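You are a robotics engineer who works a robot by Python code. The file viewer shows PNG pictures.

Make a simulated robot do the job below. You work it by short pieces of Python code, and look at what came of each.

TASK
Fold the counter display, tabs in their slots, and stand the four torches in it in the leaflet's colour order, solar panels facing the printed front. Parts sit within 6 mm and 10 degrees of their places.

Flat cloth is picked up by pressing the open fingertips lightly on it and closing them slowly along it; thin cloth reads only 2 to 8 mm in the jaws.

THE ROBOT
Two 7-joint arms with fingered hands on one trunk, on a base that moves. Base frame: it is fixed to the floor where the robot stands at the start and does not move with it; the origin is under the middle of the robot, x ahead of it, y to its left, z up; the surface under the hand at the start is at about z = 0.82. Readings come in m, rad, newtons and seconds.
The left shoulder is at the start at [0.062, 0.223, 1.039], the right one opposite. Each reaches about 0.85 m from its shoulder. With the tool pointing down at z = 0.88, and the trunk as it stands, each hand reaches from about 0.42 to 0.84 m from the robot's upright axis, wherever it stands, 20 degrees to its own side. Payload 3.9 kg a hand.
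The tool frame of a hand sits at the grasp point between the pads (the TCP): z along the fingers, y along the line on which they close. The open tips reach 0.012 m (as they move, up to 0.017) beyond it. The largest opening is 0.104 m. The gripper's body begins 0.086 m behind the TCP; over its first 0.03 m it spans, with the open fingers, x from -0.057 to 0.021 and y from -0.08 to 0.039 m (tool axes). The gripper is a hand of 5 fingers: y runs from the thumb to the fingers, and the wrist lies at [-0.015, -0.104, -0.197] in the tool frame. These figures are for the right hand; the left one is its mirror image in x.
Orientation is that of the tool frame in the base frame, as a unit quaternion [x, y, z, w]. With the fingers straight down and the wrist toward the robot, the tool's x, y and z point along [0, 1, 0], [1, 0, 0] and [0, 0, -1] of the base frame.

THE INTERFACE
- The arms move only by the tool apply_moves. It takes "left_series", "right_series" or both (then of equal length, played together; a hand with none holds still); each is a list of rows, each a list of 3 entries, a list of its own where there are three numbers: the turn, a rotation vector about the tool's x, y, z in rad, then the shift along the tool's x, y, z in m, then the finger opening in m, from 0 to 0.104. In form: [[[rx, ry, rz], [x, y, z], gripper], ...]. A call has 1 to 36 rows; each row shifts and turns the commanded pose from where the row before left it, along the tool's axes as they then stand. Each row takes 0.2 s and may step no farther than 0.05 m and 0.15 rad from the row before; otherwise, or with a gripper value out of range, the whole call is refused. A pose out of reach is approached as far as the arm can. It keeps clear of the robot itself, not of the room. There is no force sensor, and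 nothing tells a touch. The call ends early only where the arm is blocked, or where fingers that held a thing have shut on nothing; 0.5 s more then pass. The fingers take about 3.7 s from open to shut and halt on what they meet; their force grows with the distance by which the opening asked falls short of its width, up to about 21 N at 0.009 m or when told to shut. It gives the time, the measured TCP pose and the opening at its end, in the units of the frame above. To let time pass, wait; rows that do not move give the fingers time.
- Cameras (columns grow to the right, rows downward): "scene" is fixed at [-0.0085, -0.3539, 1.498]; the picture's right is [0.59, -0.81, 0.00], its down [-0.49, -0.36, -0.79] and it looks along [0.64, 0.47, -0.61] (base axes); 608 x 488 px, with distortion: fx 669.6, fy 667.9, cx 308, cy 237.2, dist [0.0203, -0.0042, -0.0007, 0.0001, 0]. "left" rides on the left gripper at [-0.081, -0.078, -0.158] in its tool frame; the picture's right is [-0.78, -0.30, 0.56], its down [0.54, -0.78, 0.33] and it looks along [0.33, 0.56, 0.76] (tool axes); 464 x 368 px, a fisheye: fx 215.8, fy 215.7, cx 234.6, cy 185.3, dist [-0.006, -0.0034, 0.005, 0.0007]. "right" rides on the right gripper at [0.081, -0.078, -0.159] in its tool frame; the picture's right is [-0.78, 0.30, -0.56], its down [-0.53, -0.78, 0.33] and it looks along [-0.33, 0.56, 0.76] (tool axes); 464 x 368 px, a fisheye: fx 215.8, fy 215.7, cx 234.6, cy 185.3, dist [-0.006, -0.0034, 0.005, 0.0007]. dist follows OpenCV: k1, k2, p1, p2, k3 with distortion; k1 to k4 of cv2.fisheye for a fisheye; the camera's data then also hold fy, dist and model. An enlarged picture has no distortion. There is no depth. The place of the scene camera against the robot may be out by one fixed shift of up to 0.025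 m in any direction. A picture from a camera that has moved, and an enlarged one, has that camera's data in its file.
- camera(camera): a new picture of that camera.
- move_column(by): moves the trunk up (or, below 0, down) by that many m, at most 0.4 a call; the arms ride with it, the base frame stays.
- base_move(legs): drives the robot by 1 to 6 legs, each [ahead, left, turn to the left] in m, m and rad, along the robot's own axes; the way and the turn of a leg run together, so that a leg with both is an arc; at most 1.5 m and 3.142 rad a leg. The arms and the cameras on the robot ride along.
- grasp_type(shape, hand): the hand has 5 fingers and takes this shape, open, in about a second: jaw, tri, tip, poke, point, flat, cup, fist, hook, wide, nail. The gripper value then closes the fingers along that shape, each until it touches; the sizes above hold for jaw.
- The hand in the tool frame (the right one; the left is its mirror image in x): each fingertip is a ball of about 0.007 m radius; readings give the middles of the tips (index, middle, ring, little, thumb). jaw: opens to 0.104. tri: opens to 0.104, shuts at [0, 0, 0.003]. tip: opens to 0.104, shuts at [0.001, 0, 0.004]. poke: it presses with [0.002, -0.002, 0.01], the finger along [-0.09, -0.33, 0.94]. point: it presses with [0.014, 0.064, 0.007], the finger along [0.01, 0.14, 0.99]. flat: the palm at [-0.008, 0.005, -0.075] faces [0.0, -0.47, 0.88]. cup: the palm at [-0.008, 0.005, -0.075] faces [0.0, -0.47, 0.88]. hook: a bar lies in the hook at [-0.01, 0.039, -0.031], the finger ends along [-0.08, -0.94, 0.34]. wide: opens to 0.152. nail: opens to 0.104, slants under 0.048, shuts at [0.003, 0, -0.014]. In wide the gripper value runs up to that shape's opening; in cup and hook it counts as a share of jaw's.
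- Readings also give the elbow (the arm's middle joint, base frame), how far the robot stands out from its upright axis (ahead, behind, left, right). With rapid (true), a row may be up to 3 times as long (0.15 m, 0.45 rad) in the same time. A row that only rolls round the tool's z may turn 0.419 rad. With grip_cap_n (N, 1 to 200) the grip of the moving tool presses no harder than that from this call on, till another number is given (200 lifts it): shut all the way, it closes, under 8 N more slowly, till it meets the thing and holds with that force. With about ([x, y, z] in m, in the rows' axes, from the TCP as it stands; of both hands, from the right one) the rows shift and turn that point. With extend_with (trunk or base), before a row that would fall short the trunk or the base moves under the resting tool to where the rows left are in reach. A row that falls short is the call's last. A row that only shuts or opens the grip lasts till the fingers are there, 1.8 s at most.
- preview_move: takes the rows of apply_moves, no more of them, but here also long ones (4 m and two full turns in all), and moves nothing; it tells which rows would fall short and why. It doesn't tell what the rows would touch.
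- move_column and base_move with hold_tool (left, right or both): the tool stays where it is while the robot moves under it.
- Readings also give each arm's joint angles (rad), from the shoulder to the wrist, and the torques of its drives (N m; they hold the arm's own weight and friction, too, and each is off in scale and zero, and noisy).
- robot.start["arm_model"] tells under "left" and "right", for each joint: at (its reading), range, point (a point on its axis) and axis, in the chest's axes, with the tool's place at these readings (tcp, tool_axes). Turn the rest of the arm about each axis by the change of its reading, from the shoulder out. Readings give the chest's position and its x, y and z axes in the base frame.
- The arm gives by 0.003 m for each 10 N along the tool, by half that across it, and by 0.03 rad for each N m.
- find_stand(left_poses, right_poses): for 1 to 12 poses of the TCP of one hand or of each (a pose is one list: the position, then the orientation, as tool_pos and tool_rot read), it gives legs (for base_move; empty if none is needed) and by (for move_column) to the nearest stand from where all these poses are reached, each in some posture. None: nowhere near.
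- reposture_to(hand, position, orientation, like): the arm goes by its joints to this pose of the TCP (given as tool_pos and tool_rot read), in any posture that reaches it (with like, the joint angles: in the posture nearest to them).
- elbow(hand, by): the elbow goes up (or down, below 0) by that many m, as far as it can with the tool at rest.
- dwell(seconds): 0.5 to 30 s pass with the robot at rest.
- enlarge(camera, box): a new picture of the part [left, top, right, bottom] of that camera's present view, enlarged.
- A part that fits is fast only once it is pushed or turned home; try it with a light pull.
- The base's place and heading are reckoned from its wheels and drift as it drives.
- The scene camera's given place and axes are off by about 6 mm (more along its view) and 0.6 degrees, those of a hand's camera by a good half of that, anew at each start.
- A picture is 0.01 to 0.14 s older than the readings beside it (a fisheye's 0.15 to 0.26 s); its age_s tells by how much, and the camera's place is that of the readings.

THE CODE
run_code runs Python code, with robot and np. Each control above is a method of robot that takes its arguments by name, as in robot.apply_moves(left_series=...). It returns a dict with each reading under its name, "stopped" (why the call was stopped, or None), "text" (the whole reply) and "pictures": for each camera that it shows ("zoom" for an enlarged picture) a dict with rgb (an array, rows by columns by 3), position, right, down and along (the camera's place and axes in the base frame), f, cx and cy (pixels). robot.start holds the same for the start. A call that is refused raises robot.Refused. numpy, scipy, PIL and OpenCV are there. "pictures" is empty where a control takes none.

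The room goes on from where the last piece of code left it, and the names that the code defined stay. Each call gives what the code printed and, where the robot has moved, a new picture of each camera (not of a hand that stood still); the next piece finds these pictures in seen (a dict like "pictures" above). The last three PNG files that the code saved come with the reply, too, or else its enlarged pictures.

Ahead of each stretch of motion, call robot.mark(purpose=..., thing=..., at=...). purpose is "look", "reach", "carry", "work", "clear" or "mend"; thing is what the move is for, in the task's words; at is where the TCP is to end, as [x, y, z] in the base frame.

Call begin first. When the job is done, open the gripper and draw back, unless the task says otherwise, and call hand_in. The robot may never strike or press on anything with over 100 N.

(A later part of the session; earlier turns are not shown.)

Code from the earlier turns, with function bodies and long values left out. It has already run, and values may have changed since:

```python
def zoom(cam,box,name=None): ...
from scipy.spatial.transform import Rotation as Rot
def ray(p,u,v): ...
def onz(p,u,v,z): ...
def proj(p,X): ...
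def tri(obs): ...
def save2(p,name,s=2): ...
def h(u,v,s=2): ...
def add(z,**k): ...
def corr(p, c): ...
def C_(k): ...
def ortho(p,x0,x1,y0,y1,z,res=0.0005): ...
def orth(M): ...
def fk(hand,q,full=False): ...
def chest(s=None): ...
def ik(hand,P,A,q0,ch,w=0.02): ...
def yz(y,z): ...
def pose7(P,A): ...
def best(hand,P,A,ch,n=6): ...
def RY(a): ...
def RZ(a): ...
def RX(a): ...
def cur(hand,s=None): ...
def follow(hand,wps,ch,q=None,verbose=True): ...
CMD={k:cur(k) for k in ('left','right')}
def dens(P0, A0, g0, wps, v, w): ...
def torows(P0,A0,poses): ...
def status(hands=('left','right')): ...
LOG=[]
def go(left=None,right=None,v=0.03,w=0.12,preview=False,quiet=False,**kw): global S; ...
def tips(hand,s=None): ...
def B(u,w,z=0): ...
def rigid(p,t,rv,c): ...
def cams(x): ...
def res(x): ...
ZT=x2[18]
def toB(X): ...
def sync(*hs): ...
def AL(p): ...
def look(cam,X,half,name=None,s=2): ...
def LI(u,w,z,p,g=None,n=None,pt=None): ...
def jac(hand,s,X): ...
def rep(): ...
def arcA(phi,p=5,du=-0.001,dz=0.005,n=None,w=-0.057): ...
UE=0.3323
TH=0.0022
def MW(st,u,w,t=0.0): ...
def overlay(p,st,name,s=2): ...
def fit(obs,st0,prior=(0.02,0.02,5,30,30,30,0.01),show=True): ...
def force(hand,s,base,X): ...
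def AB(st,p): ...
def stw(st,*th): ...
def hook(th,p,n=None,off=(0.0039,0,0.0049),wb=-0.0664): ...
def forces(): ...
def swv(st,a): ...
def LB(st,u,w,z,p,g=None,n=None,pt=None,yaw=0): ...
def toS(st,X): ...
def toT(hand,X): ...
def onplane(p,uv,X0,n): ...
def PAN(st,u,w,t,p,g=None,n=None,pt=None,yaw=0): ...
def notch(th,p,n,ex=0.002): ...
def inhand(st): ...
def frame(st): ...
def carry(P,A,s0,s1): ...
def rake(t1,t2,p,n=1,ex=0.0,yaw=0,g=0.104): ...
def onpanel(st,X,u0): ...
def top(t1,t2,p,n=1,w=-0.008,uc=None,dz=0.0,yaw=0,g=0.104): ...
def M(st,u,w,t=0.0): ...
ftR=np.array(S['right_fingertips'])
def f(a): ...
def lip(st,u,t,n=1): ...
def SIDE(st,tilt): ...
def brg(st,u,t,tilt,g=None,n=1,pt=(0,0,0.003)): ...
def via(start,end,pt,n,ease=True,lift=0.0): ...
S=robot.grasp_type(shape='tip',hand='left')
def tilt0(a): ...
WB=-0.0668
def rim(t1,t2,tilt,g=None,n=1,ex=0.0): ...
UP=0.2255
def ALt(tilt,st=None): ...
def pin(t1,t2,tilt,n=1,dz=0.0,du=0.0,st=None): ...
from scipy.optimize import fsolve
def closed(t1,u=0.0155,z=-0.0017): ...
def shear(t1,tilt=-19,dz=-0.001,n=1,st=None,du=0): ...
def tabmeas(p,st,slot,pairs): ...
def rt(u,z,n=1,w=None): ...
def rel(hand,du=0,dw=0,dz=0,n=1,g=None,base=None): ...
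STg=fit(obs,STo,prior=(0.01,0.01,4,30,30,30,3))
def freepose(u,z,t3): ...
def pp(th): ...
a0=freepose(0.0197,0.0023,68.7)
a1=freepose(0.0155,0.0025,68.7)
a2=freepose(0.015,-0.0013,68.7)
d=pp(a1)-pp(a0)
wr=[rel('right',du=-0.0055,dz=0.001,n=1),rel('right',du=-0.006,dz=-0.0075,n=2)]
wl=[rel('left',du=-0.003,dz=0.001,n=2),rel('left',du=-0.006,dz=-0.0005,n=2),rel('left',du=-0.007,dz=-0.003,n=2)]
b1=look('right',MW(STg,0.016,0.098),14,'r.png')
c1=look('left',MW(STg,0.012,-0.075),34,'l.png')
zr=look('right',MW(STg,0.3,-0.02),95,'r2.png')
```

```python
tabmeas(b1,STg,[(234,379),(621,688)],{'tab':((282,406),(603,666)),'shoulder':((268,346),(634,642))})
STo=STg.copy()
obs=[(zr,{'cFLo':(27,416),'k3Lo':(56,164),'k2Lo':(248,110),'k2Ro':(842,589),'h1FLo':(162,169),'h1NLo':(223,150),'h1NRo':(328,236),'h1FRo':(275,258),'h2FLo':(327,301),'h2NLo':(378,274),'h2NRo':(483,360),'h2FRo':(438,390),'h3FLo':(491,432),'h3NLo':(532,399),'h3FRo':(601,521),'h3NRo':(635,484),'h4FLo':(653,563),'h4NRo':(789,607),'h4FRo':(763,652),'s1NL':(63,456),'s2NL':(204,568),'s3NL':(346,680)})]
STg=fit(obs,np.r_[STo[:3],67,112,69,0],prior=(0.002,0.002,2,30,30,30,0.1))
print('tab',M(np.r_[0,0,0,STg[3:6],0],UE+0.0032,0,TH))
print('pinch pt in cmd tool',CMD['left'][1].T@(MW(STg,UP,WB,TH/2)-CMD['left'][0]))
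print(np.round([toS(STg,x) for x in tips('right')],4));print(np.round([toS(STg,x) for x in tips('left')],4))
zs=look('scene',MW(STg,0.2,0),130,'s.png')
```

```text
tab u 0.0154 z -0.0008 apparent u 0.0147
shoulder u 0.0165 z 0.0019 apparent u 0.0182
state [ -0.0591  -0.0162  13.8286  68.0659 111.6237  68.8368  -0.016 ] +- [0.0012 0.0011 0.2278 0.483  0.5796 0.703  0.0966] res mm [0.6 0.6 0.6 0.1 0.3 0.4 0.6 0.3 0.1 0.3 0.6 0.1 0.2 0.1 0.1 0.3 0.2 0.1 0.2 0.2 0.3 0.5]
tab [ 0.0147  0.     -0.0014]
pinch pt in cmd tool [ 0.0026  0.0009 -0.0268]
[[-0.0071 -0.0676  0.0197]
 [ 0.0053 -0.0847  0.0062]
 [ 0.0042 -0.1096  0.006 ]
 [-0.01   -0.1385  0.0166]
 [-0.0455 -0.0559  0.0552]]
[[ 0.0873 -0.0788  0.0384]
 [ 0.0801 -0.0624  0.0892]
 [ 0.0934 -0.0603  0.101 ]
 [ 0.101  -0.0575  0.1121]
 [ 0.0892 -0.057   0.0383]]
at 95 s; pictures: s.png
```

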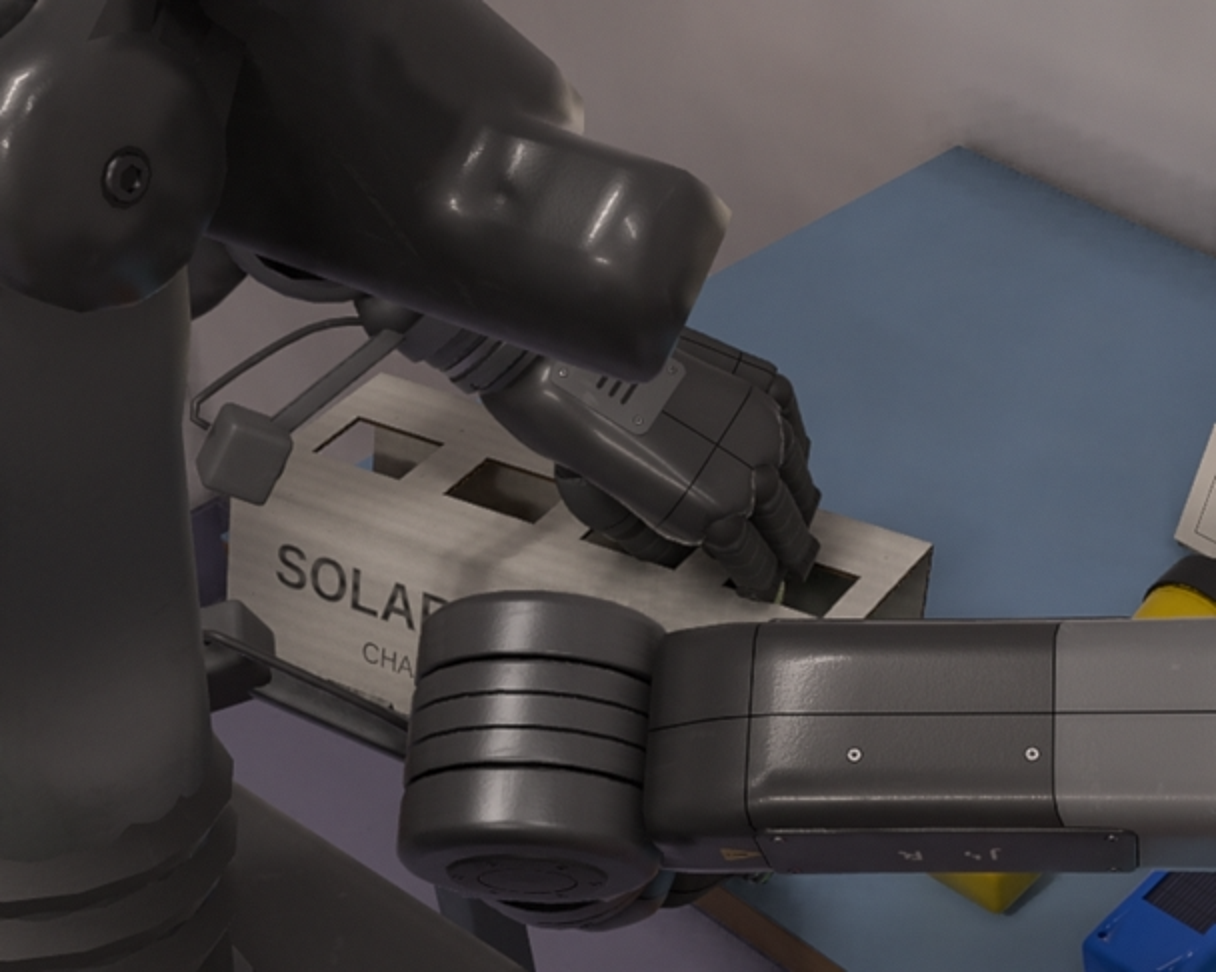

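```python
ST=STg.copy();ST[6]=0
Rb=frame(ST)[0];AL0=Rb@RY(24+19)@Rb.T@CMD['left'][1]
PC=CMD['left'][1].T@(MW(stw(ST,68,*closed(68)),UP,WB,TH/2)-CMD['left'][0])
R0=(CMD['right'][0].copy(),CMD['right'][1].copy());STR=ST.copy()
def both(du,dw,yaw,t1,lag=5,lead=0.006,dzl=0.0,dzr=0.0,n=1,tilt=-19):
    s=np.r_[du,dw,yaw,0,0,0,0]
    dz=0.0704*(np.sin(np.radians(t1-lag))-np.sin(np.radians(t1)))+dzl
    L=shear(t1,tilt,dz,n,st=s)
    P,A=carry(*R0,STR,s)
    return L,(P+frame(s)[0]@np.array([lead,0,dzr]),A,None,n)
steps=[both(-0.0575,-0.016,13.6,69.5,lag=1.5,lead=0.004,n=1),both(-0.048,-0.0142,12.2,75,lag=4,n=2),both(-0.038,-0.0122,10.6,81,n=2),both(-0.028,-0.010,9,86,n=2)]
for L,R in steps: print(toB(L[0]),toB(R[0]))
print(toB(CMD['left'][0]),toB(CMD['right'][0]))
go([s[0] for s in steps],[s[1] for s in steps],preview=True)
robot.mark(purpose='work',thing='counter display',at=[float(v) for v in steps[-1][0][0]])
r=go([s[0] for s in steps],[s[1] for s in steps])
STe=np.r_[-0.028,-0.010,9,86,closed(86),0]
zs=look('scene',MW(STe,0.2,0),130,'s.png')
zl=look('left',MW(STe,0.3,-0.03),120,'l.png')
zr=look('right',MW(STe,0.3,-0.02),100,'r.png')
```

```text
[ 0.0408 -0.0609  0.0383] [-0.1302 -0.1351  0.0064]
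[ 0.0429 -0.0628  0.0396] [-0.1216 -0.1311  0.0064]
[ 0.0444 -0.0646  0.0413] [-0.1149 -0.127   0.0064]
[ 0.0469 -0.0657  0.0425] [-0.108  -0.1226  0.0064]
[ 0.0411 -0.0602  0.0383] [-0.1352 -0.1365  0.0064]
7 rows; every row is in reach
left fingertips at the last pose, as now bent (base frame): [[0.521, 0.223, 0.861], [0.513, 0.238, 0.912], [0.525, 0.242, 0.924], [0.533, 0.244, 0.934], [0.52, 0.245, 0.861]]
right fingertips at the last pose, as now bent (base frame): [[0.454, 0.223, 0.836], [0.468, 0.206, 0.822], [0.468, 0.182, 0.822], [0.458, 0.152, 0.832], [0.415, 0.231, 0.872]]
t 96.9
left pos [0.523  0.2352 0.8686] err mm [2.8 2.8 4.5] rot err [-0.38  0.2   0.8 ] grip 0.0077 
  q [1.047, 1.19, -0.661, 2.122, 1.665, -1.178, -0.764] tau [5.13, 4.0, 2.23, 4.79, 2.2, -1.37, 0.17]
right pos [0.3528 0.1821 0.8335] err mm [-10.   -0.6   5.5] rot err [ 1.49 -2.49  0.67] grip 0.0959 
  q [1.752, -0.068, -1.588, 2.1, -2.143, 1.44, -1.189] tau [14.28, 9.66, 0.92, -11.65, -4.16, 1.92, 0.07]
at 97 s; pictures: scene, right, left, s.png, l.png, r.png
```

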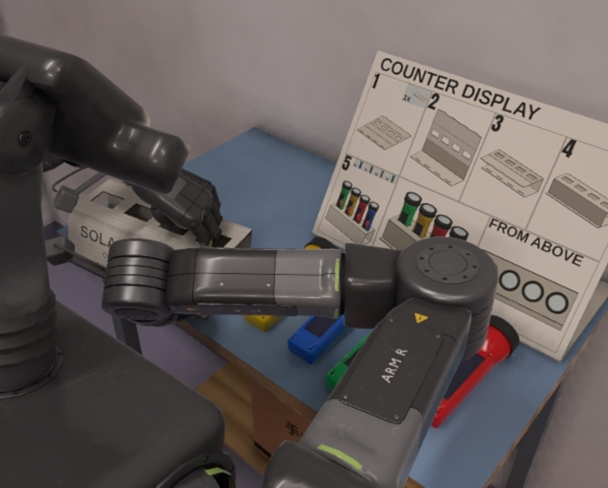

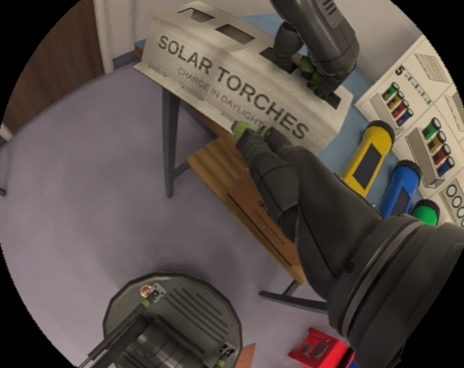

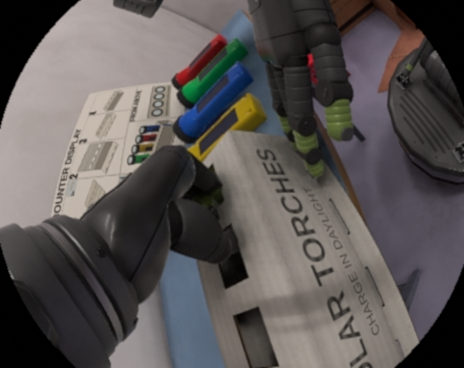

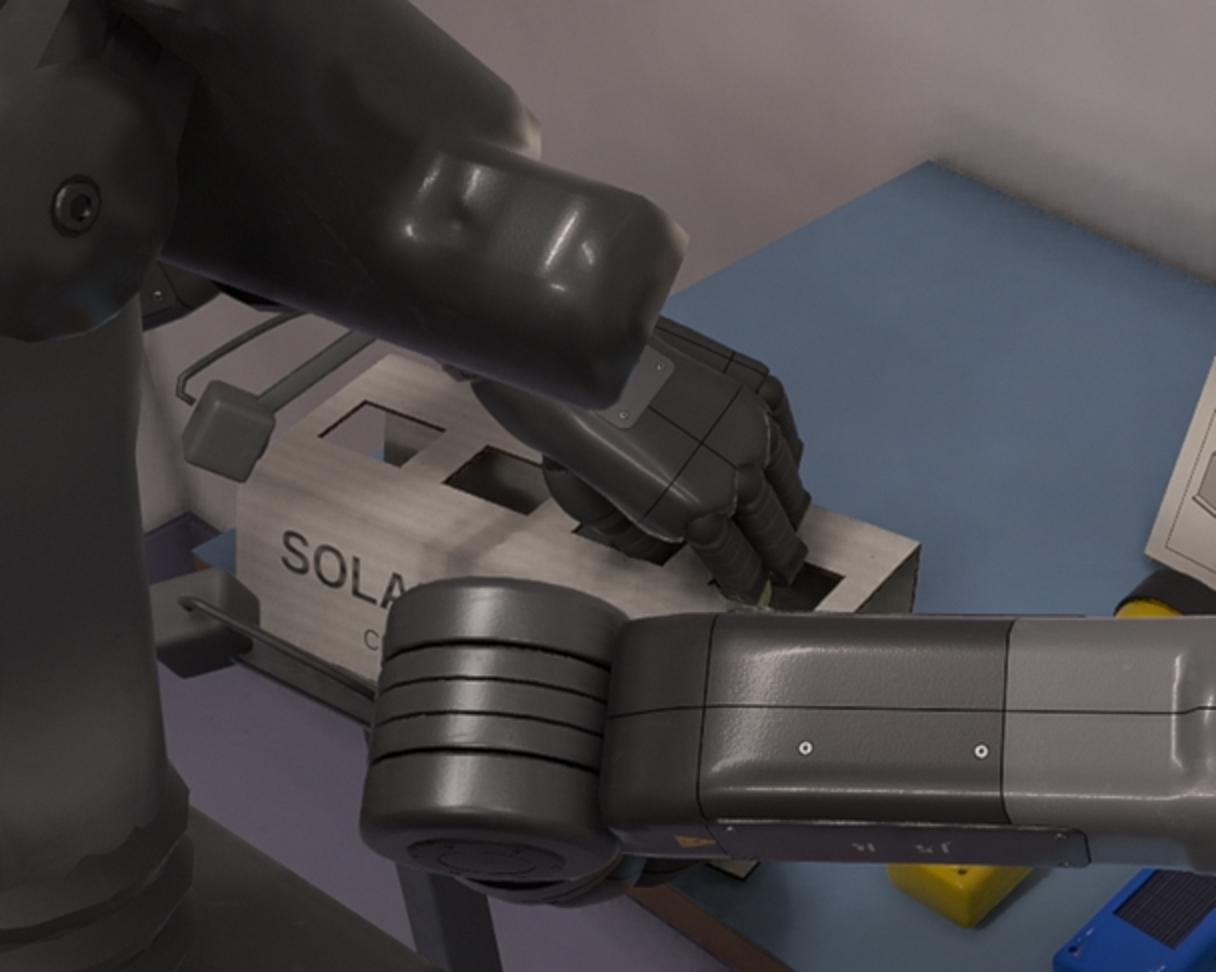

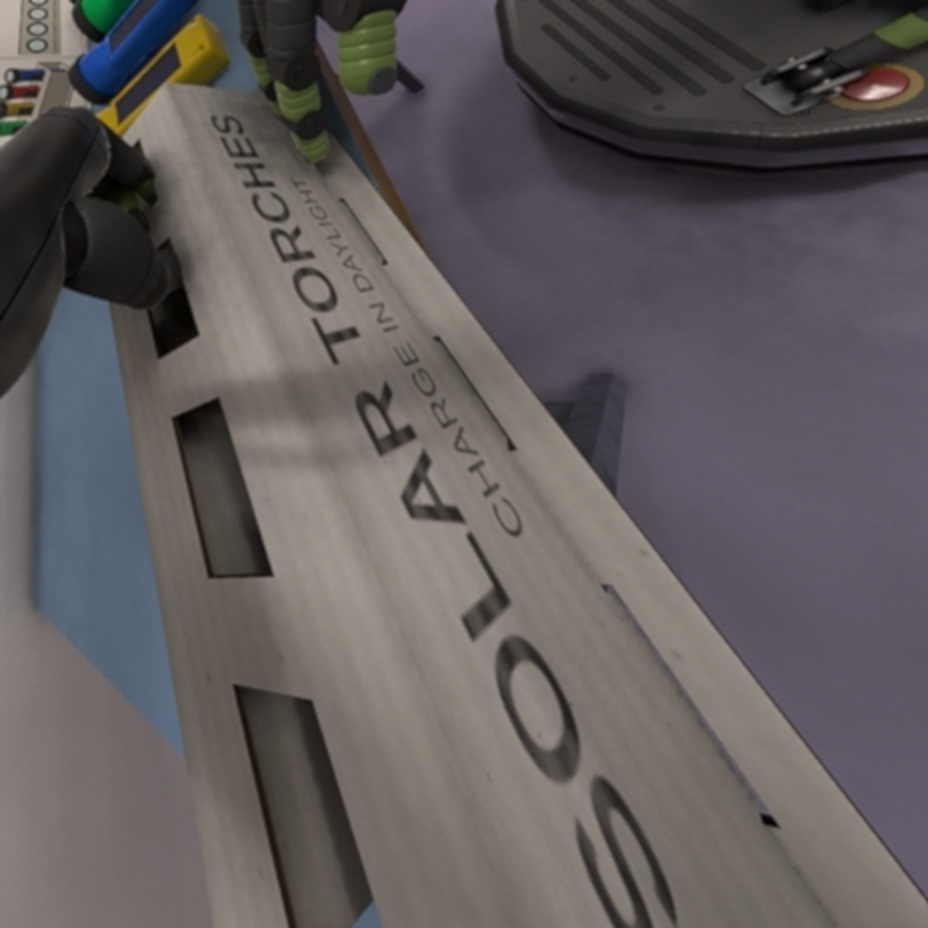

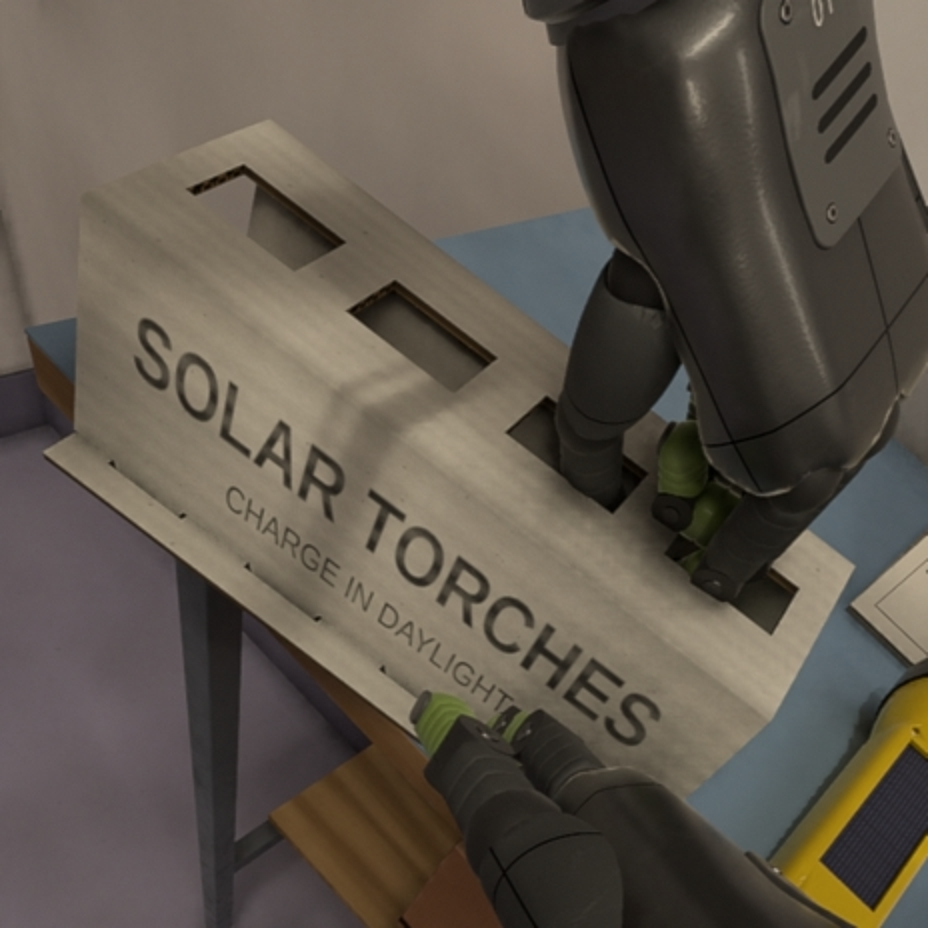

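```python
def wrench(hand,tau0,X=None,s=None,full=False):
    s=s or S;q=np.array(s[hand+'_joint angles']);ch=chest()
    p0,a0=fk(hand,q);J=[]
    X=cur(hand,s)[0] if X is None else X
    pt=cur(hand,s)[1].T@(X-cur(hand,s)[0])
    for i in range(7):
        dq=np.zeros(7);dq[i]=1e-5;p,a=fk(hand,q+dq)
        J.append(np.r_[ch[1]@(p+a@pt-p0-a0@pt),ch[1]@Rot.from_matrix(a@a0.T).as_rotvec()]/1e-5)
    J=np.array(J);d=np.array(s[hand+'_joint torques'])-tau0
    if not full: J=J[:,:3]
    f=np.linalg.lstsq(J,d,rcond=None)[0];return f,d-J@f
TR0=np.array([14.2,0.1,4.7,0.7,-1.2,-0.15,-0.13]);TL0=np.array([8.6,6.9,7.8,1.2,0.15,0.95,0.0])
print('right force on world',wrench('right',TR0,tips('right')[1]));print(wrench('right',TR0,tips('right')[1],full=True))
print('left',wrench('left',TL0,MW(STe,UP,WB)))
obs=[(zs,{'k2Lo':(392,352),'k2Ro':(921,543),'h1FLo':(316,436),'h1NLo':(365,399),'h1NRo':(447,430),'h1FRo':(401,467),'h2FLo':(442,482),'h2NLo':(487,444),'h2FRo':(528,516),'h4NRo':(846,577),'cNR':(745,877)}),
(zr,{'cFLo':(73,427),'cNL':(44,453),'k3Lo':(83,196),'k2Lo':(271,119),'k2Ro':(855,567),'h1FLo':(185,191),'h1NLo':(244,163),'h1NRo':(347,242),'h1FRo':(294,271),'h2FLo':(345,311),'h2NLo':(396,279),'h2NRo':(498,359),'h2FRo':(454,392),'h3FLo':(505,432),'h3NLo':(546,395),'h3FRo':(612,514),'h3NRo':(647,472),'h4FLo':(665,555),'h4NRo':(798,588),'h4FRo':(772,635),'s1NL':(108,463),'s2NL':(243,566),'s3NL':(379,669)}),
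(zl,{'h2NRo':(171,417),'h2FRo':(218,397),'h2FLo':(274,576),'h2NLo':(208,578),'h1NRo':(232,684),'h1FRo':(313,702),'s1NR':(610,585),'s1NL':(781,829),'s2NR':(439,335),'s2NL':(517,450),'s3NR':(343,197),'s3NL':(389,263)})]
STg=fit(obs,STe,prior=(0.02,0.02,5,30,30,30,3))
print('tab',M(np.r_[0,0,0,STg[3:6],0],UE+0.0032,0,TH))
print('pinch pt in cmd tool',CMD['left'][1].T@(MW(STg,UP,WB,TH/2)-CMD['left'][0]))
print(np.round([toS(STg,x) for x in tips('right')],4));print(np.round([toB(x) for x in tips('right')],4))
b1=look('right',MW(STg,0.016,0.098),14,'r.png')
c1=look('left',MW(STg,0.008,-0.09),30,'l.png')
c2=look('scene',MW(STg,0.008,-0.11),45,'s.png')
```

```text
right force on world (array([ 31.2426,  13.6905, -17.5452]), array([-0.8637,  0.6194,  0.9092, -0.173 ,  0.5321, -0.2933, -0.058 ]))
(array([ 33.5759,  12.7018, -15.5065,   0.0112,   1.6421,   0.6901]), array([-0.3469,  0.0059,  0.2049, -0.    , -0.157 ,  0.3128, -0.2031]))
left (array([-9.612 , -6.7343, -8.553 ]), array([ 1.161 , -0.3226, -0.9322, -0.2937,  0.0516, -0.9088, -0.0897]))
state [ -0.0437  -0.0124  10.162   68.8032 110.9883  69.2411   3.4607] +- [0.0007 0.0007 0.0941 0.3299 0.4086 0.6599 0.2321] res mm [0.5 0.5 0.6 0.  0.3 0.4 0.6 0.1 0.1 0.3 0.3 0.8 0.3 1.  0.4 0.2 0.6 0.3 0.4 0.1 0.1 0.4 0.6 0.4 0.1 0.1 0.1 0.6 0.5 0.6 0.3 0.2 0.2 0.1 0.1 0.3 0.2
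 0.1 0.2 0.2 0.2 0.3 0.2 0.2 0.2 0.2]
tab [ 0.0144  0.     -0.0015]
pinch pt in cmd tool [ 0.0046 -0.0007 -0.0269]
[[ 0.0021 -0.0681  0.0251]
 [ 0.0059 -0.0835  0.0053]
 [ 0.0075 -0.1085  0.0078]
 [-0.0015 -0.1388  0.0208]
 [-0.037  -0.0565  0.0599]]
[[-0.0297 -0.079   0.0251]
 [-0.0232 -0.0935  0.0053]
 [-0.0173 -0.1179  0.0078]
 [-0.0207 -0.1493  0.0208]
 [-0.0701 -0.0746  0.0599]]
at 97 s; pictures: r.png, l.png, s.png
```

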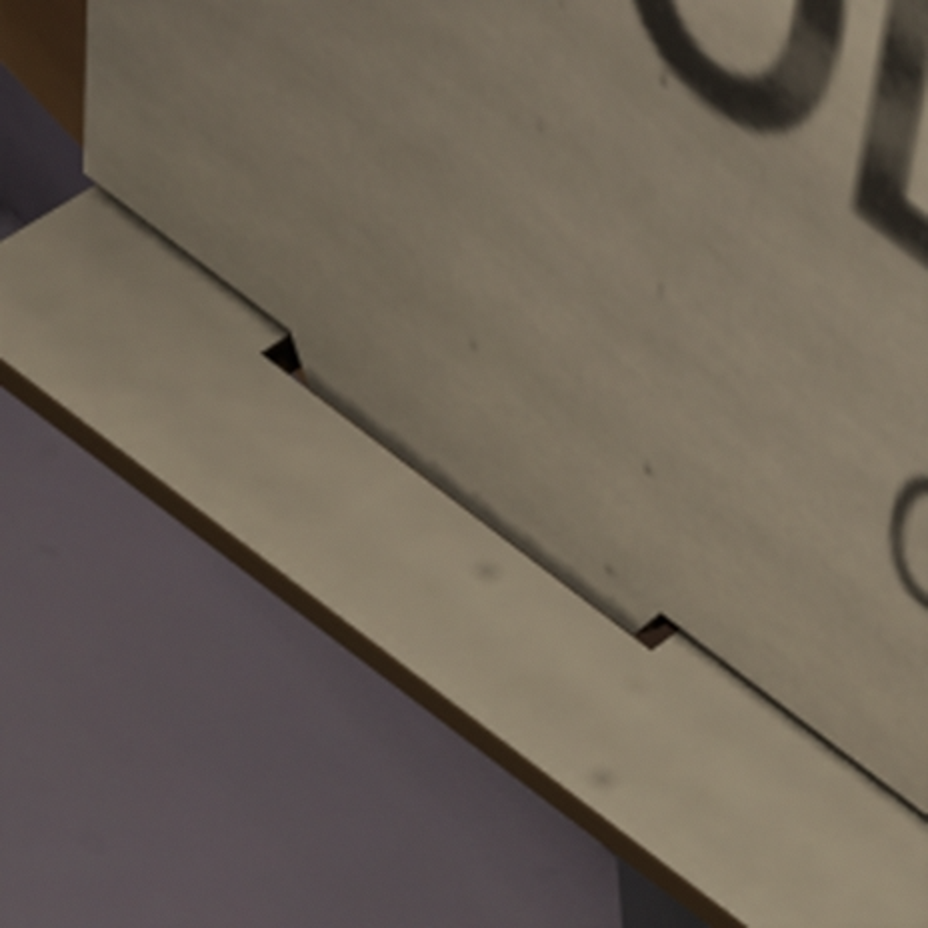

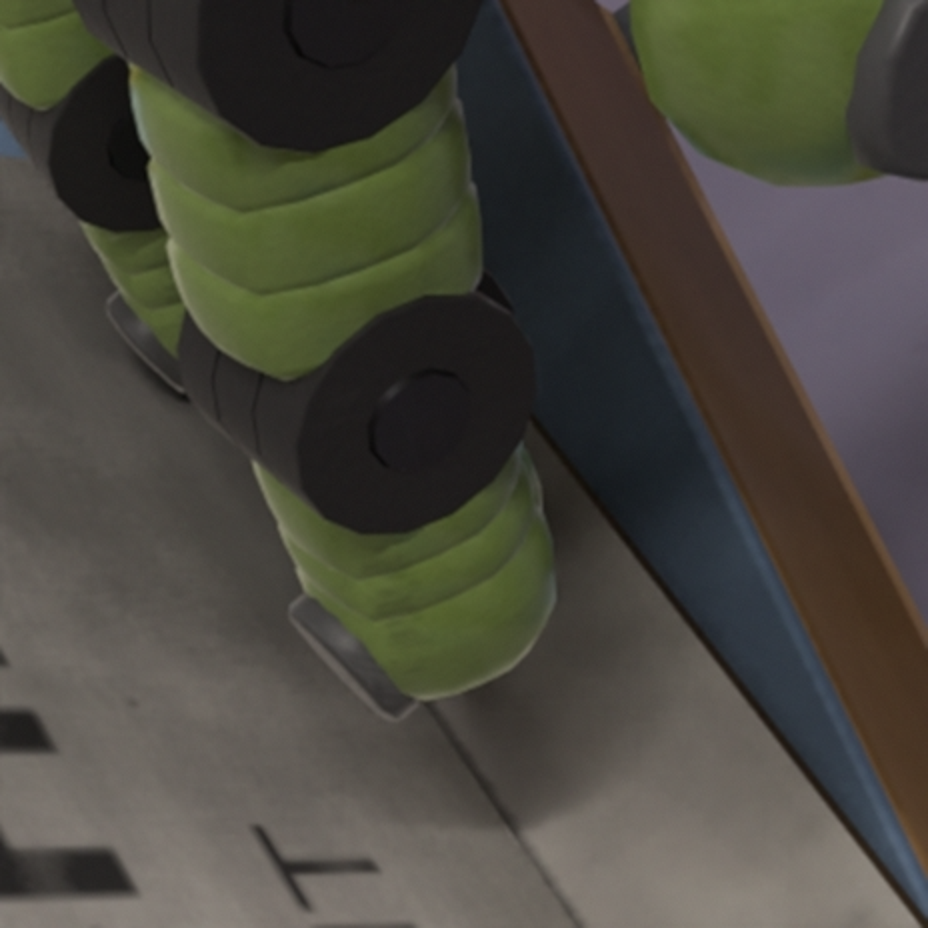

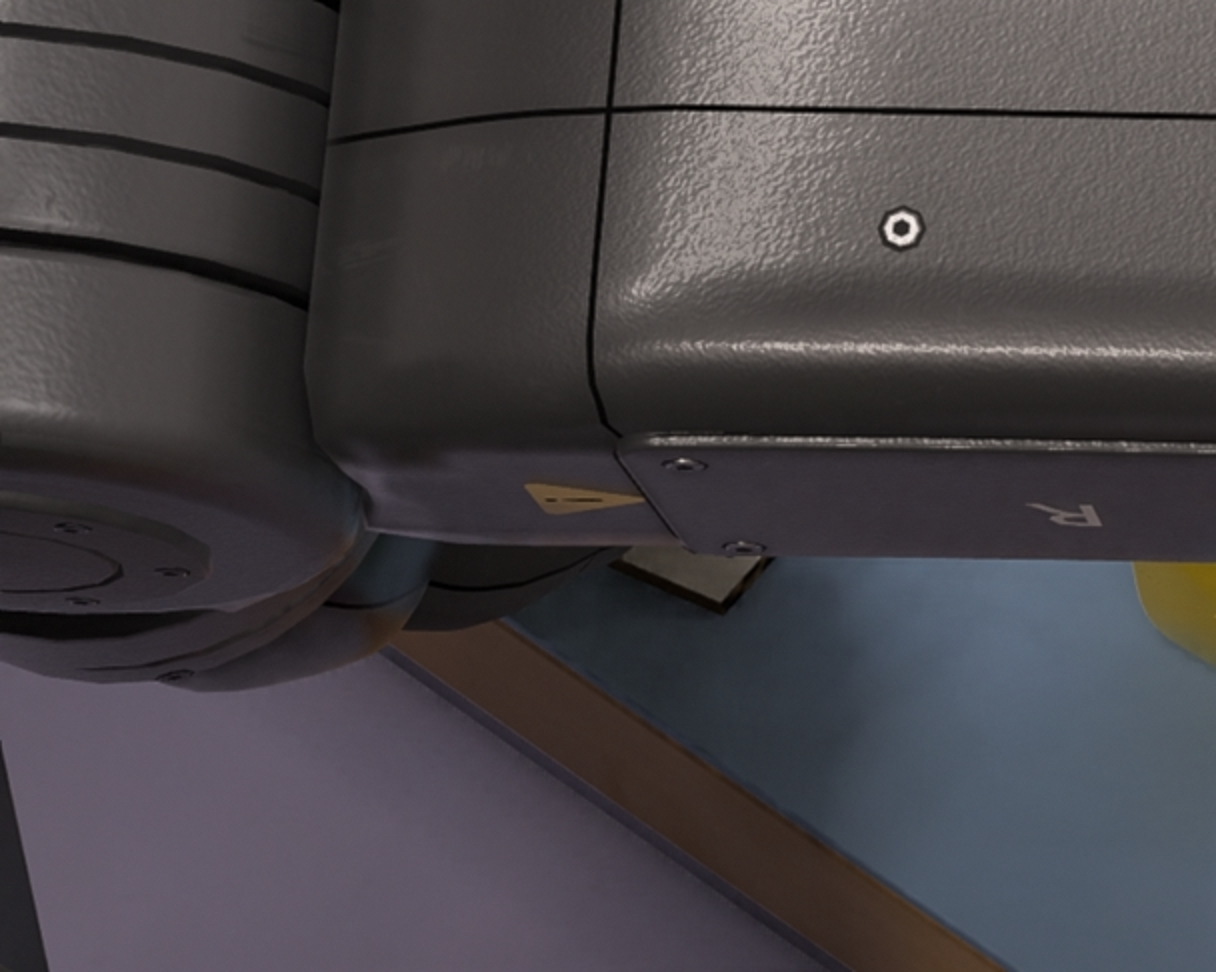

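```python
L,R=both(-0.0437,-0.0124,10.16,73,lag=2,lead=0.0,n=2)
print(toB(L[0])-toB(CMD['left'][0]),toB(R[0])-toB(CMD['right'][0]))
robot.mark(purpose='mend',thing='counter display',at=[float(v) for v in R[0]])
r=go([L],[R])
STe=np.r_[-0.0437,-0.0124,10.16,72,closed(72),0]
print('right',wrench('right',TR0,tips('right')[1])[0],'left',wrench('left',TL0,MW(STe,UP,WB))[0])
for l in LOG[-16:]: print(l['t'],'R',wrench('right',TR0,tips('right',l)[1],s=l)[0].round(1),'L',wrench('left',TL0,None,s=l)[0].round(1))
zs=look('scene',MW(STe,0.2,0),130,'s.png')
zl=look('left',MW(STe,0.3,-0.03),120,'l.png')
zr=look('right',MW(STe,0.3,-0.02),100,'r.png')
```

```text
[ 0.0008  0.0019 -0.003 ] [-0.0193 -0.0051  0.    ]
t 97.9
left pos [0.5252 0.2354 0.8659] err mm [4.  1.2 4.7] rot err [-0.53  0.07  0.55] grip 0.0097 
  q [1.037, 1.204, -0.66, 2.14, 1.653, -1.161, -0.745] tau [3.65, 5.63, 2.31, 4.83, 1.76, -1.8, 0.16]
right pos [0.3396 0.1789 0.8283] err mm [-3.7  0.3  0.3] rot err [ 0.83 -0.86  1.05] grip 0.0959 
  q [1.742, -0.075, -1.59, 2.128, -2.126, 1.442, -1.185] tau [15.26, 3.37, 3.63, -3.41, -2.01, 1.13, 0.23]
right [10.0683  2.4732 -3.7838] left [-12.1748  -2.8855  -9.6   ]
77.0 R [-0.2 -1.4 -8.1] L [-0.9 -7.2  8.3]
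78.9 R [ 0.7 -0.  -6.4] L [-1.4 -5.4  1.4]
80.2 R [-0.8 -1.9 -5.4] L [-2.4 -2.7  0.1]
82.3 R [ 0.  -0.9 -6. ] L [-2.1 -4.1 -5.5]
83.6 R [ 1.   0.6 -7. ] L [-0.5 -3.3 -6.7]
84.7 R [ 1.5 -0.  -7.6] L [-0.9 -1.3 -3.5]
85.8 R [-0.1  0.5 -5. ] L [ 0.3 -1.8 -2.9]
87.5 R [-0.6  0.3 -2.4] L [ 0.5 -1.3 -2.9]
88.8 R [-0.   0.6 -4. ] L [-1.8 -0.4 -3.1]
89.8 R [ 0.   0.2 -0. ] L [-1.3 -0.5 -1.7]
90.5 R [-0.8  0.   0.7] L [-0.9 -1.1 -1.8]
91.8 R [ 0.   0.1 -0.2] L [-0.6 -0.8 -3.1]
93.3 R [-0.2  1.  -4.5] L [-1.8 -1.4 -3.3]
95.0 R [-0.7 -0.9 -4.8] L [-3.4 -2.  -9.3]
96.9 R [ 31.2  13.7 -17.7] L [-9.5 -6.4 -7.9]
97.9 R [10.1  2.5 -3.8] L [-11.8  -2.8  -8.9]
at 98 s; pictures: scene, right, s.png, l.png, r.png
```

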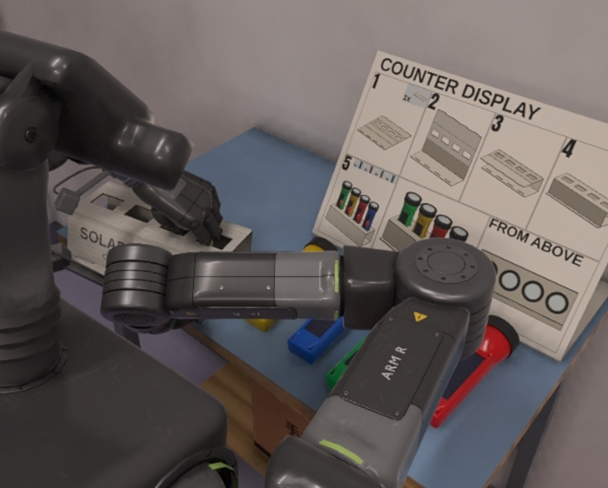

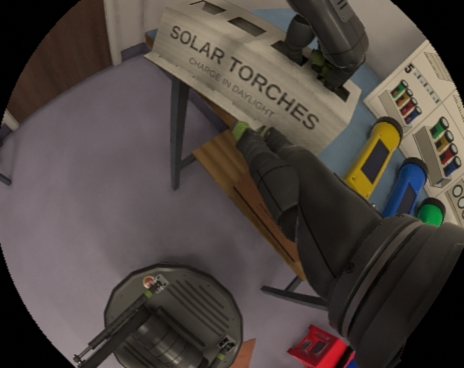

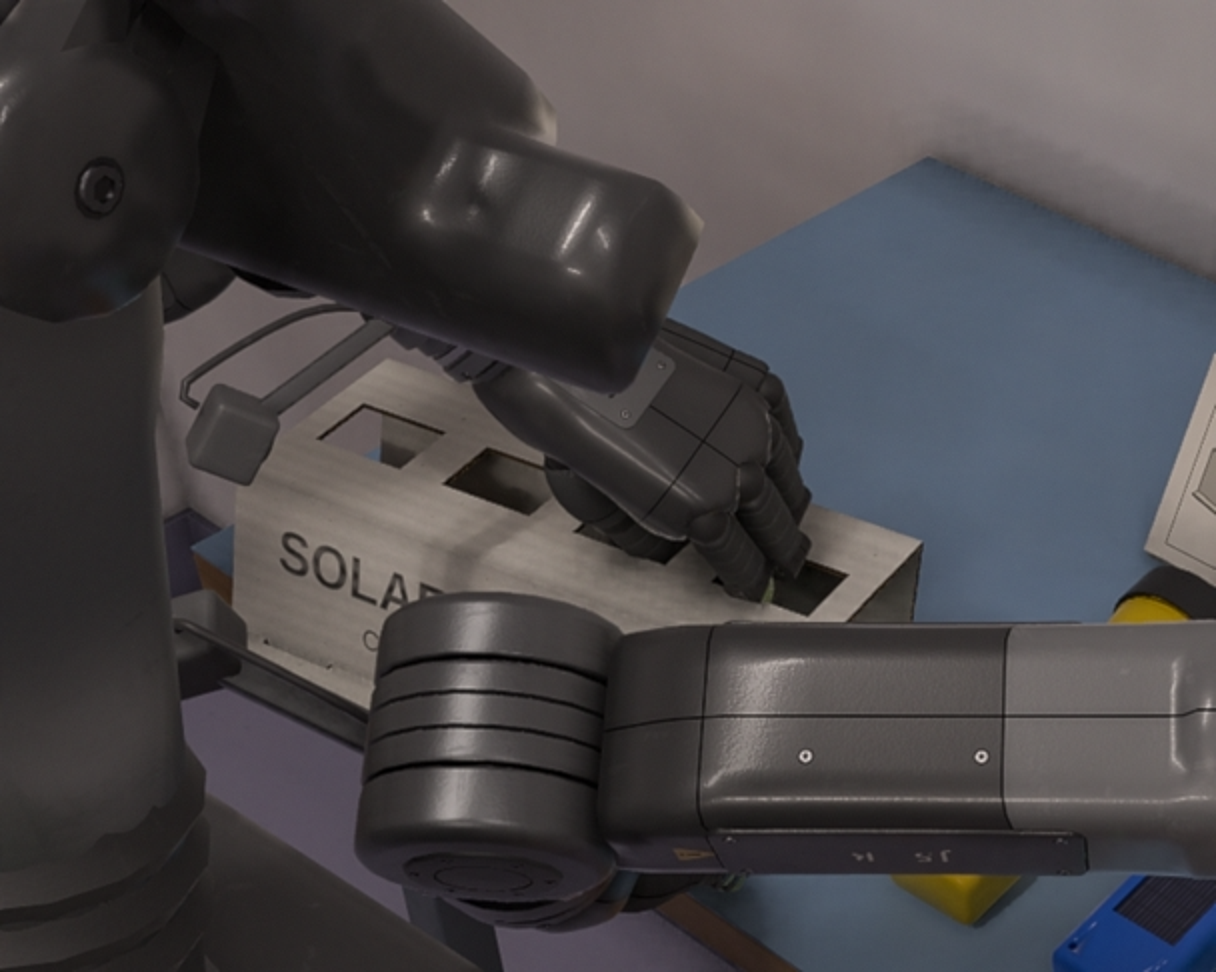

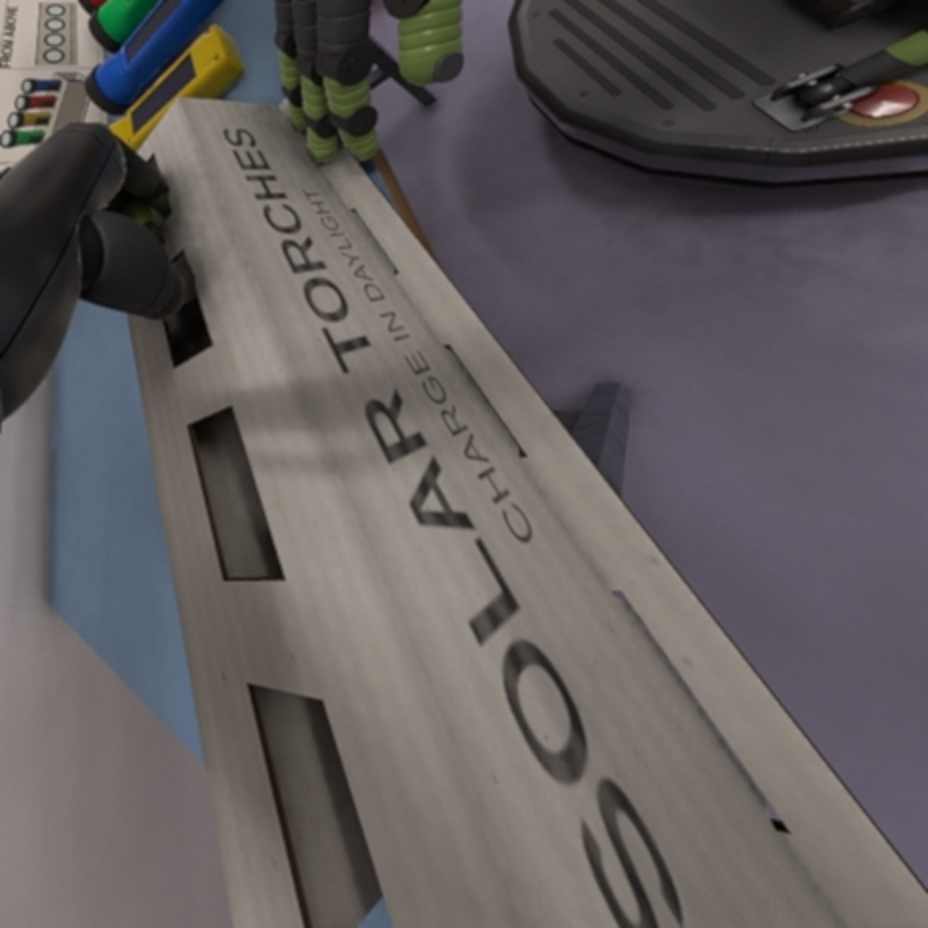

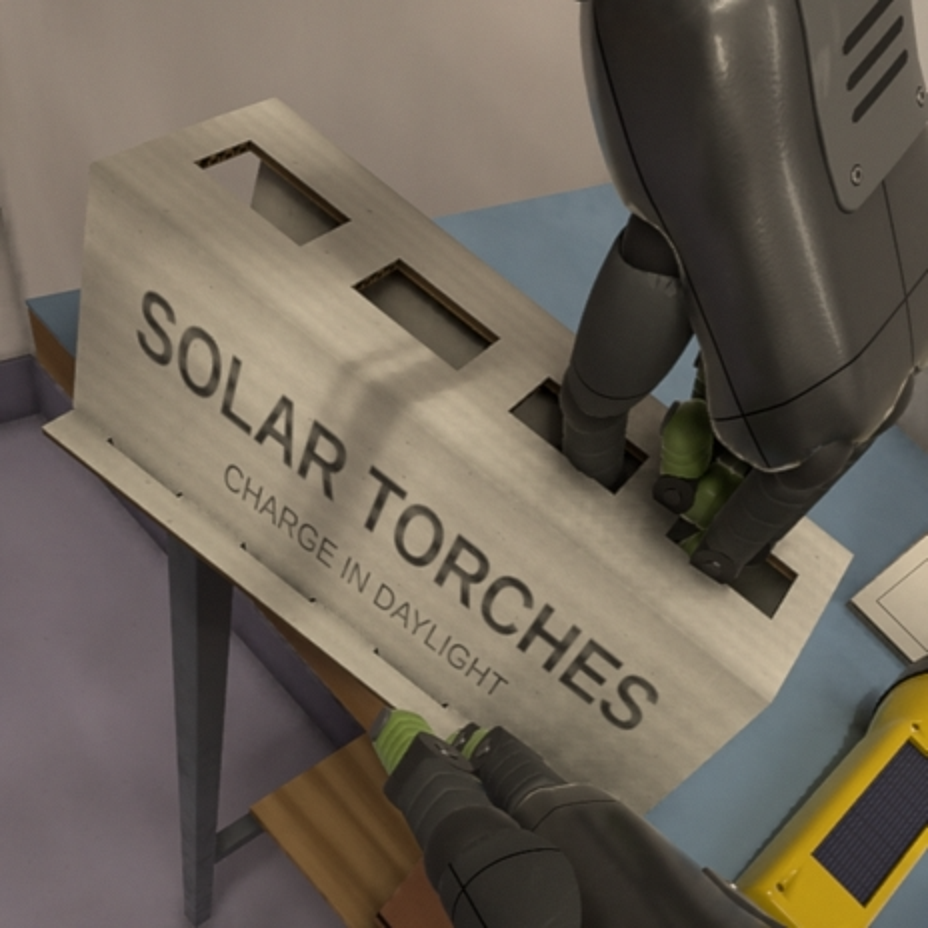

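```python
obs=[(zs,{'k2Lo':(389,359),'k2Ro':(923,541),'h1FLo':(315,438),'h1NLo':(363,403),'h1NRo':(446,433),'h1FRo':(400,469),'h2FLo':(442,482),'h2NLo':(487,447),'h2FRo':(529,516),'h4NRo':(849,573),'h4FRo':(809,617)}),
(zr,{'cFLo':(73,405),'cNL':(42,426),'k3Lo':(91,165),'k2Lo':(275,97),'k2Ro':(855,555),'h1FLo':(193,164),'h1NLo':(250,139),'h1NRo':(352,220),'h1FRo':(301,246),'h2FLo':(351,288),'h2NLo':(399,258),'h2NRo':(500,339),'h2FRo':(458,371),'h3FLo':(508,411),'h3NLo':(548,376),'h3FRo':(614,494),'h3NRo':(649,457),'h4FLo':(665,534),'h4NRo':(798,576),'h4FRo':(772,618),'s1NL':(106,441),'s2NL':(239,546),'s3NL':(372,652)}),
(zl,{'h2NRo':(187,425),'h2FRo':(231,406),'h2FLo':(286,580),'h2NLo':(223,581),'h1NRo':(247,683),'h1FRo':(324,701),'s1NR':(622,592),'s1NL':(792,834),'s2NR':(451,344),'s2NL':(527,457),'s3NR':(355,207),'s3NL':(400,272)})]
STg=fit(obs,STe,prior=(0.02,0.02,5,30,30,30,3))
print('tab',M(np.r_[0,0,0,STg[3:6],0],UE+0.0032,0,TH))
print('pinch pt in cmd tool',CMD['left'][1].T@(MW(STg,UP,WB,TH/2)-CMD['left'][0]))
print(np.round([toS(STg,x) for x in tips('right')],4))
b1=look('right',MW(STg,0.016,0.098),14,'r.png')
c1=look('left',MW(STg,0.008,-0.08),34,'l.png')
```

```text
state [ -0.0444  -0.0132  11.1595  69.0377 111.0609  69.9369   1.4748] +- [0.0007 0.0007 0.097  0.3663 0.4393 0.6791 0.2478] res mm [0.3 0.2 0.5 0.1 0.4 0.  0.8 0.3 0.1 0.4 0.4 0.8 0.7 1.1 0.4 0.8 0.5 0.3 0.6 0.5 0.3 0.1 0.3 0.3 0.2 0.3 0.5 0.3 0.6 0.5 0.5 0.1 0.2 0.5 0.1 0.3 0.2
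 0.2 0.1 0.4 0.2 0.2 0.4 0.5 0.3 0.3]
tab [ 0.0153  0.     -0.0023]
pinch pt in cmd tool [ 0.006   0.0002 -0.0265]
[[-0.0123 -0.066   0.0169]
 [ 0.0068 -0.0845  0.0073]
 [ 0.0022 -0.109   0.0078]
 [-0.0153 -0.1368  0.0133]
 [-0.0504 -0.0545  0.0528]]
at 98 s; pictures: r.png, l.png
```

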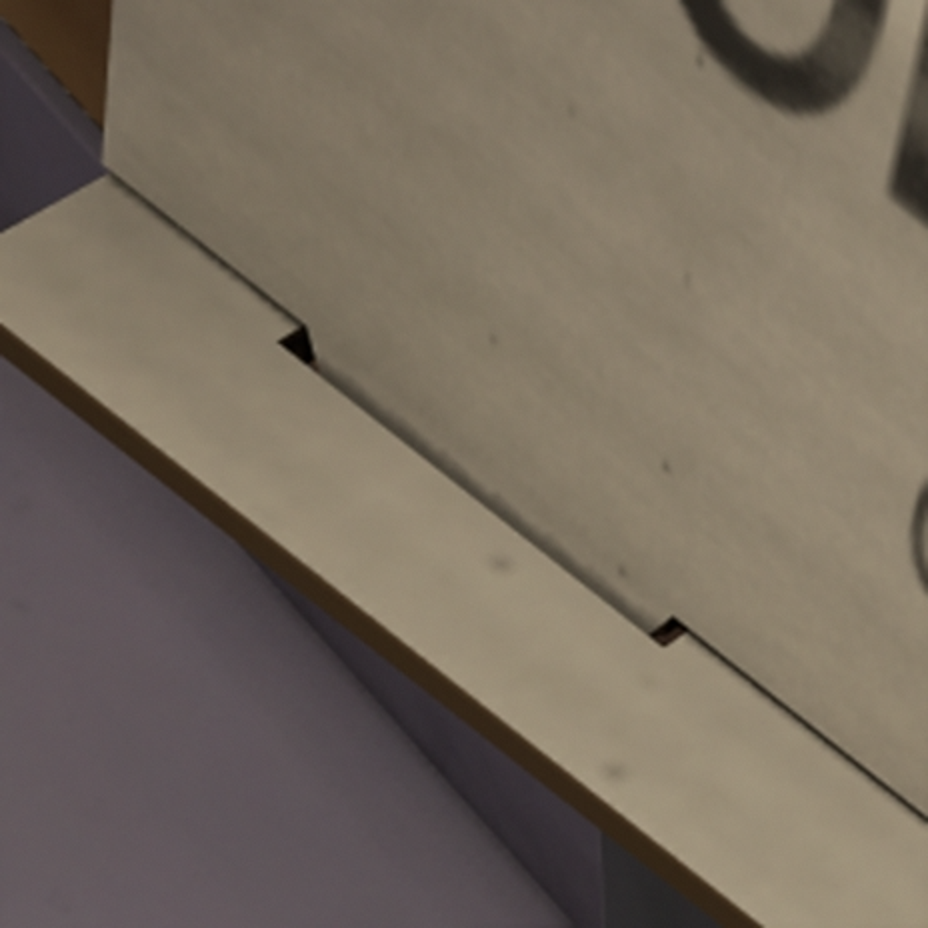

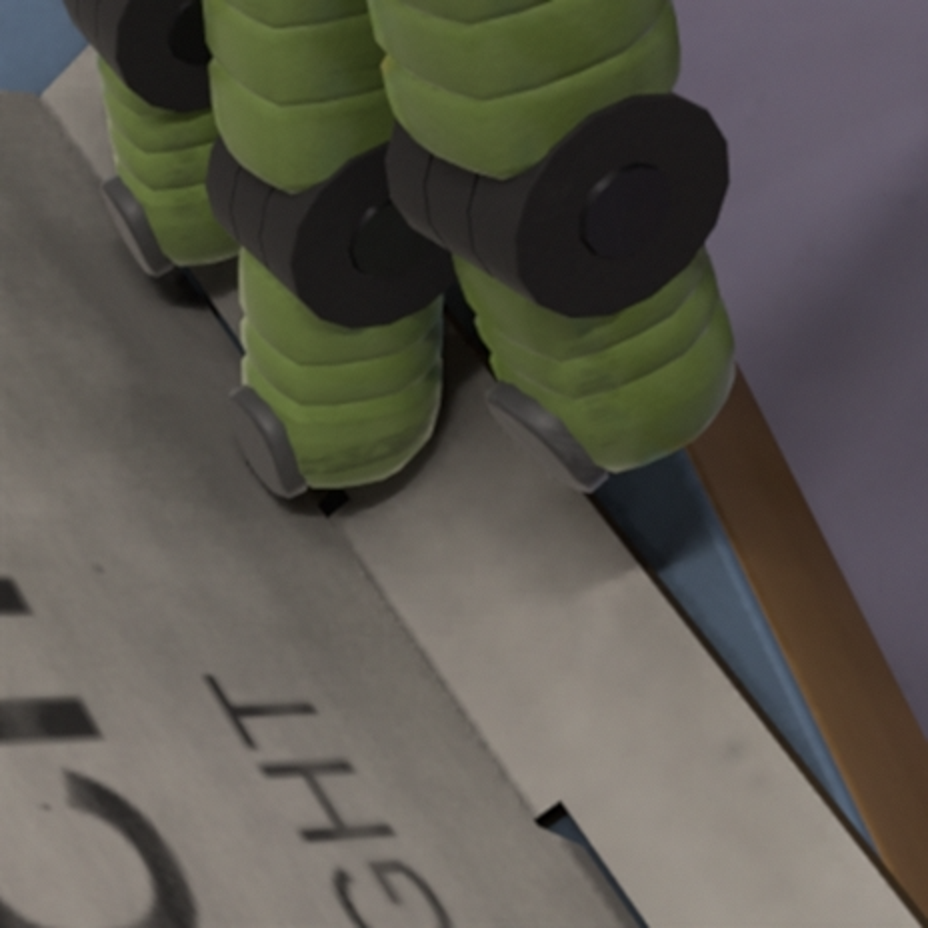

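```python
ST=STg.copy();ST[6]=0
Rg=frame(ST)[0]
TGT=np.r_[0.02,0.003,1.0,ST[3:6],0]
L1=rel('left',du=0.007,dz=0.002,n=2)
R1=rel('right',du=-0.006,dz=0.012,n=2)
Lc=carry(L1[0],L1[1],ST,TGT)
Rt=carry(*R0,STR,TGT);Rgt=frame(TGT)[0]
Rh=(Rt[0]+Rgt@np.array([-0.010,0,0.014]),Rt[1],None,1)
follow('right',[('hover',*Rh[:2]),('press',*Rt)],chest());follow('left',[('set',*Lc)],chest())
wl=[L1,(None,None,0.0,3)]+via(L1,(Lc[0],Lc[1]),PC,5,lift=0.003)
wr=[R1,(None,None,None,4)]+via(R1,Rh,ftR[1],5)
go(wl,wr,preview=True)
```

```text
hover [ 1.76 -0.15 -1.55  1.9  -2.07  1.48 -1.18] 0.0 0.0 [ 0.45 -0.15  1.04]
   press [ 1.74 -0.13 -1.58  1.88 -2.09  1.44 -1.2 ] 0.0 0.0 [ 0.45 -0.16  1.03]
   set [ 1.15  0.99 -0.71  1.8   1.73 -1.33 -1.08] 0.0 0.0 [0.3  0.49 0.94]
11 rows; every row is in reach
left fingertips at the last pose, as now bent (base frame): [[0.582, 0.222, 0.859], [0.575, 0.237, 0.91], [0.588, 0.241, 0.923], [0.597, 0.242, 0.933], [0.584, 0.245, 0.86]]
right fingertips at the last pose, as now bent (base frame): [[0.477, 0.234, 0.85], [0.495, 0.214, 0.84], [0.489, 0.191, 0.839], [0.471, 0.163, 0.846], [0.44, 0.247, 0.886]]
at 98 s; pictures: scene
```

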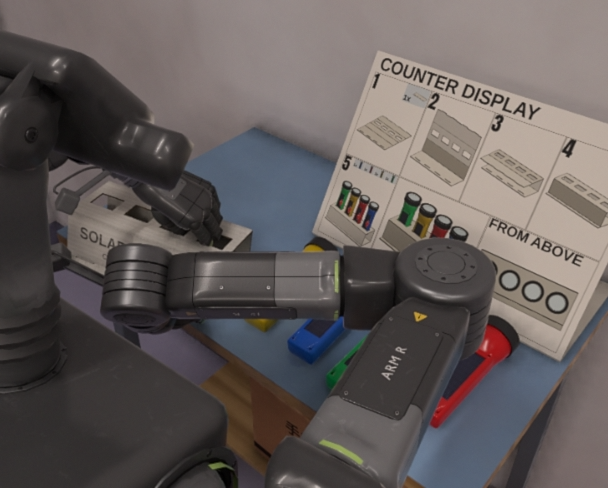

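```python
robot.mark(purpose='mend',thing='counter display',at=[float(v) for v in L1[0]])
r=go([L1,(None,None,0.0,1)],[R1])
print('right',wrench('right',TR0,tips('right')[1])[0],'left',wrench('left',TL0,MW(STe,UP,WB))[0])
print(S['left_fingertips'])
zl=look('left',MW(ST,0.3,-0.03),120,'l.png')
zr=look('right',MW(ST,0.3,-0.02),100,'r.png')
zr2=look('right',MW(ST,0.22,WB),40,'r2.png')
```

```text
t 100.0
left pos [0.5275 0.2354 0.8637] err mm [-0.6  0.1  0.5] rot err [-0.18 -0.03 -0.09] grip 0.0 
  q [1.038, 1.194, -0.665, 2.128, 1.648, -1.168, -0.763] tau [8.9, 5.79, 7.14, 1.34, 0.21, 0.73, 0.07]
right pos [0.3372 0.1771 0.8394] err mm [-0.2 -0.6 -0.6] rot err [ 0.31 -0.1   0.1 ] grip 0.0959 
  q [1.759, -0.08, -1.557, 2.128, -2.08, 1.47, -1.175] tau [14.21, -0.12, 4.67, 1.28, -1.22, -0.2, -0.09]
right [-1.2028 -0.8976  0.6678] left [ 1.0697 -2.3697 -0.9453]
[[-0.0022, 0.0034, 0.0038], [0.0084, -0.0034, -0.0529], [0.0256, -0.0069, -0.061], [0.0356, -0.0071, -0.0656], [0.0004, -0.0044, 0.0025]]
at 100 s; pictures: scene, right, left, l.png, r.png, r2.png
```

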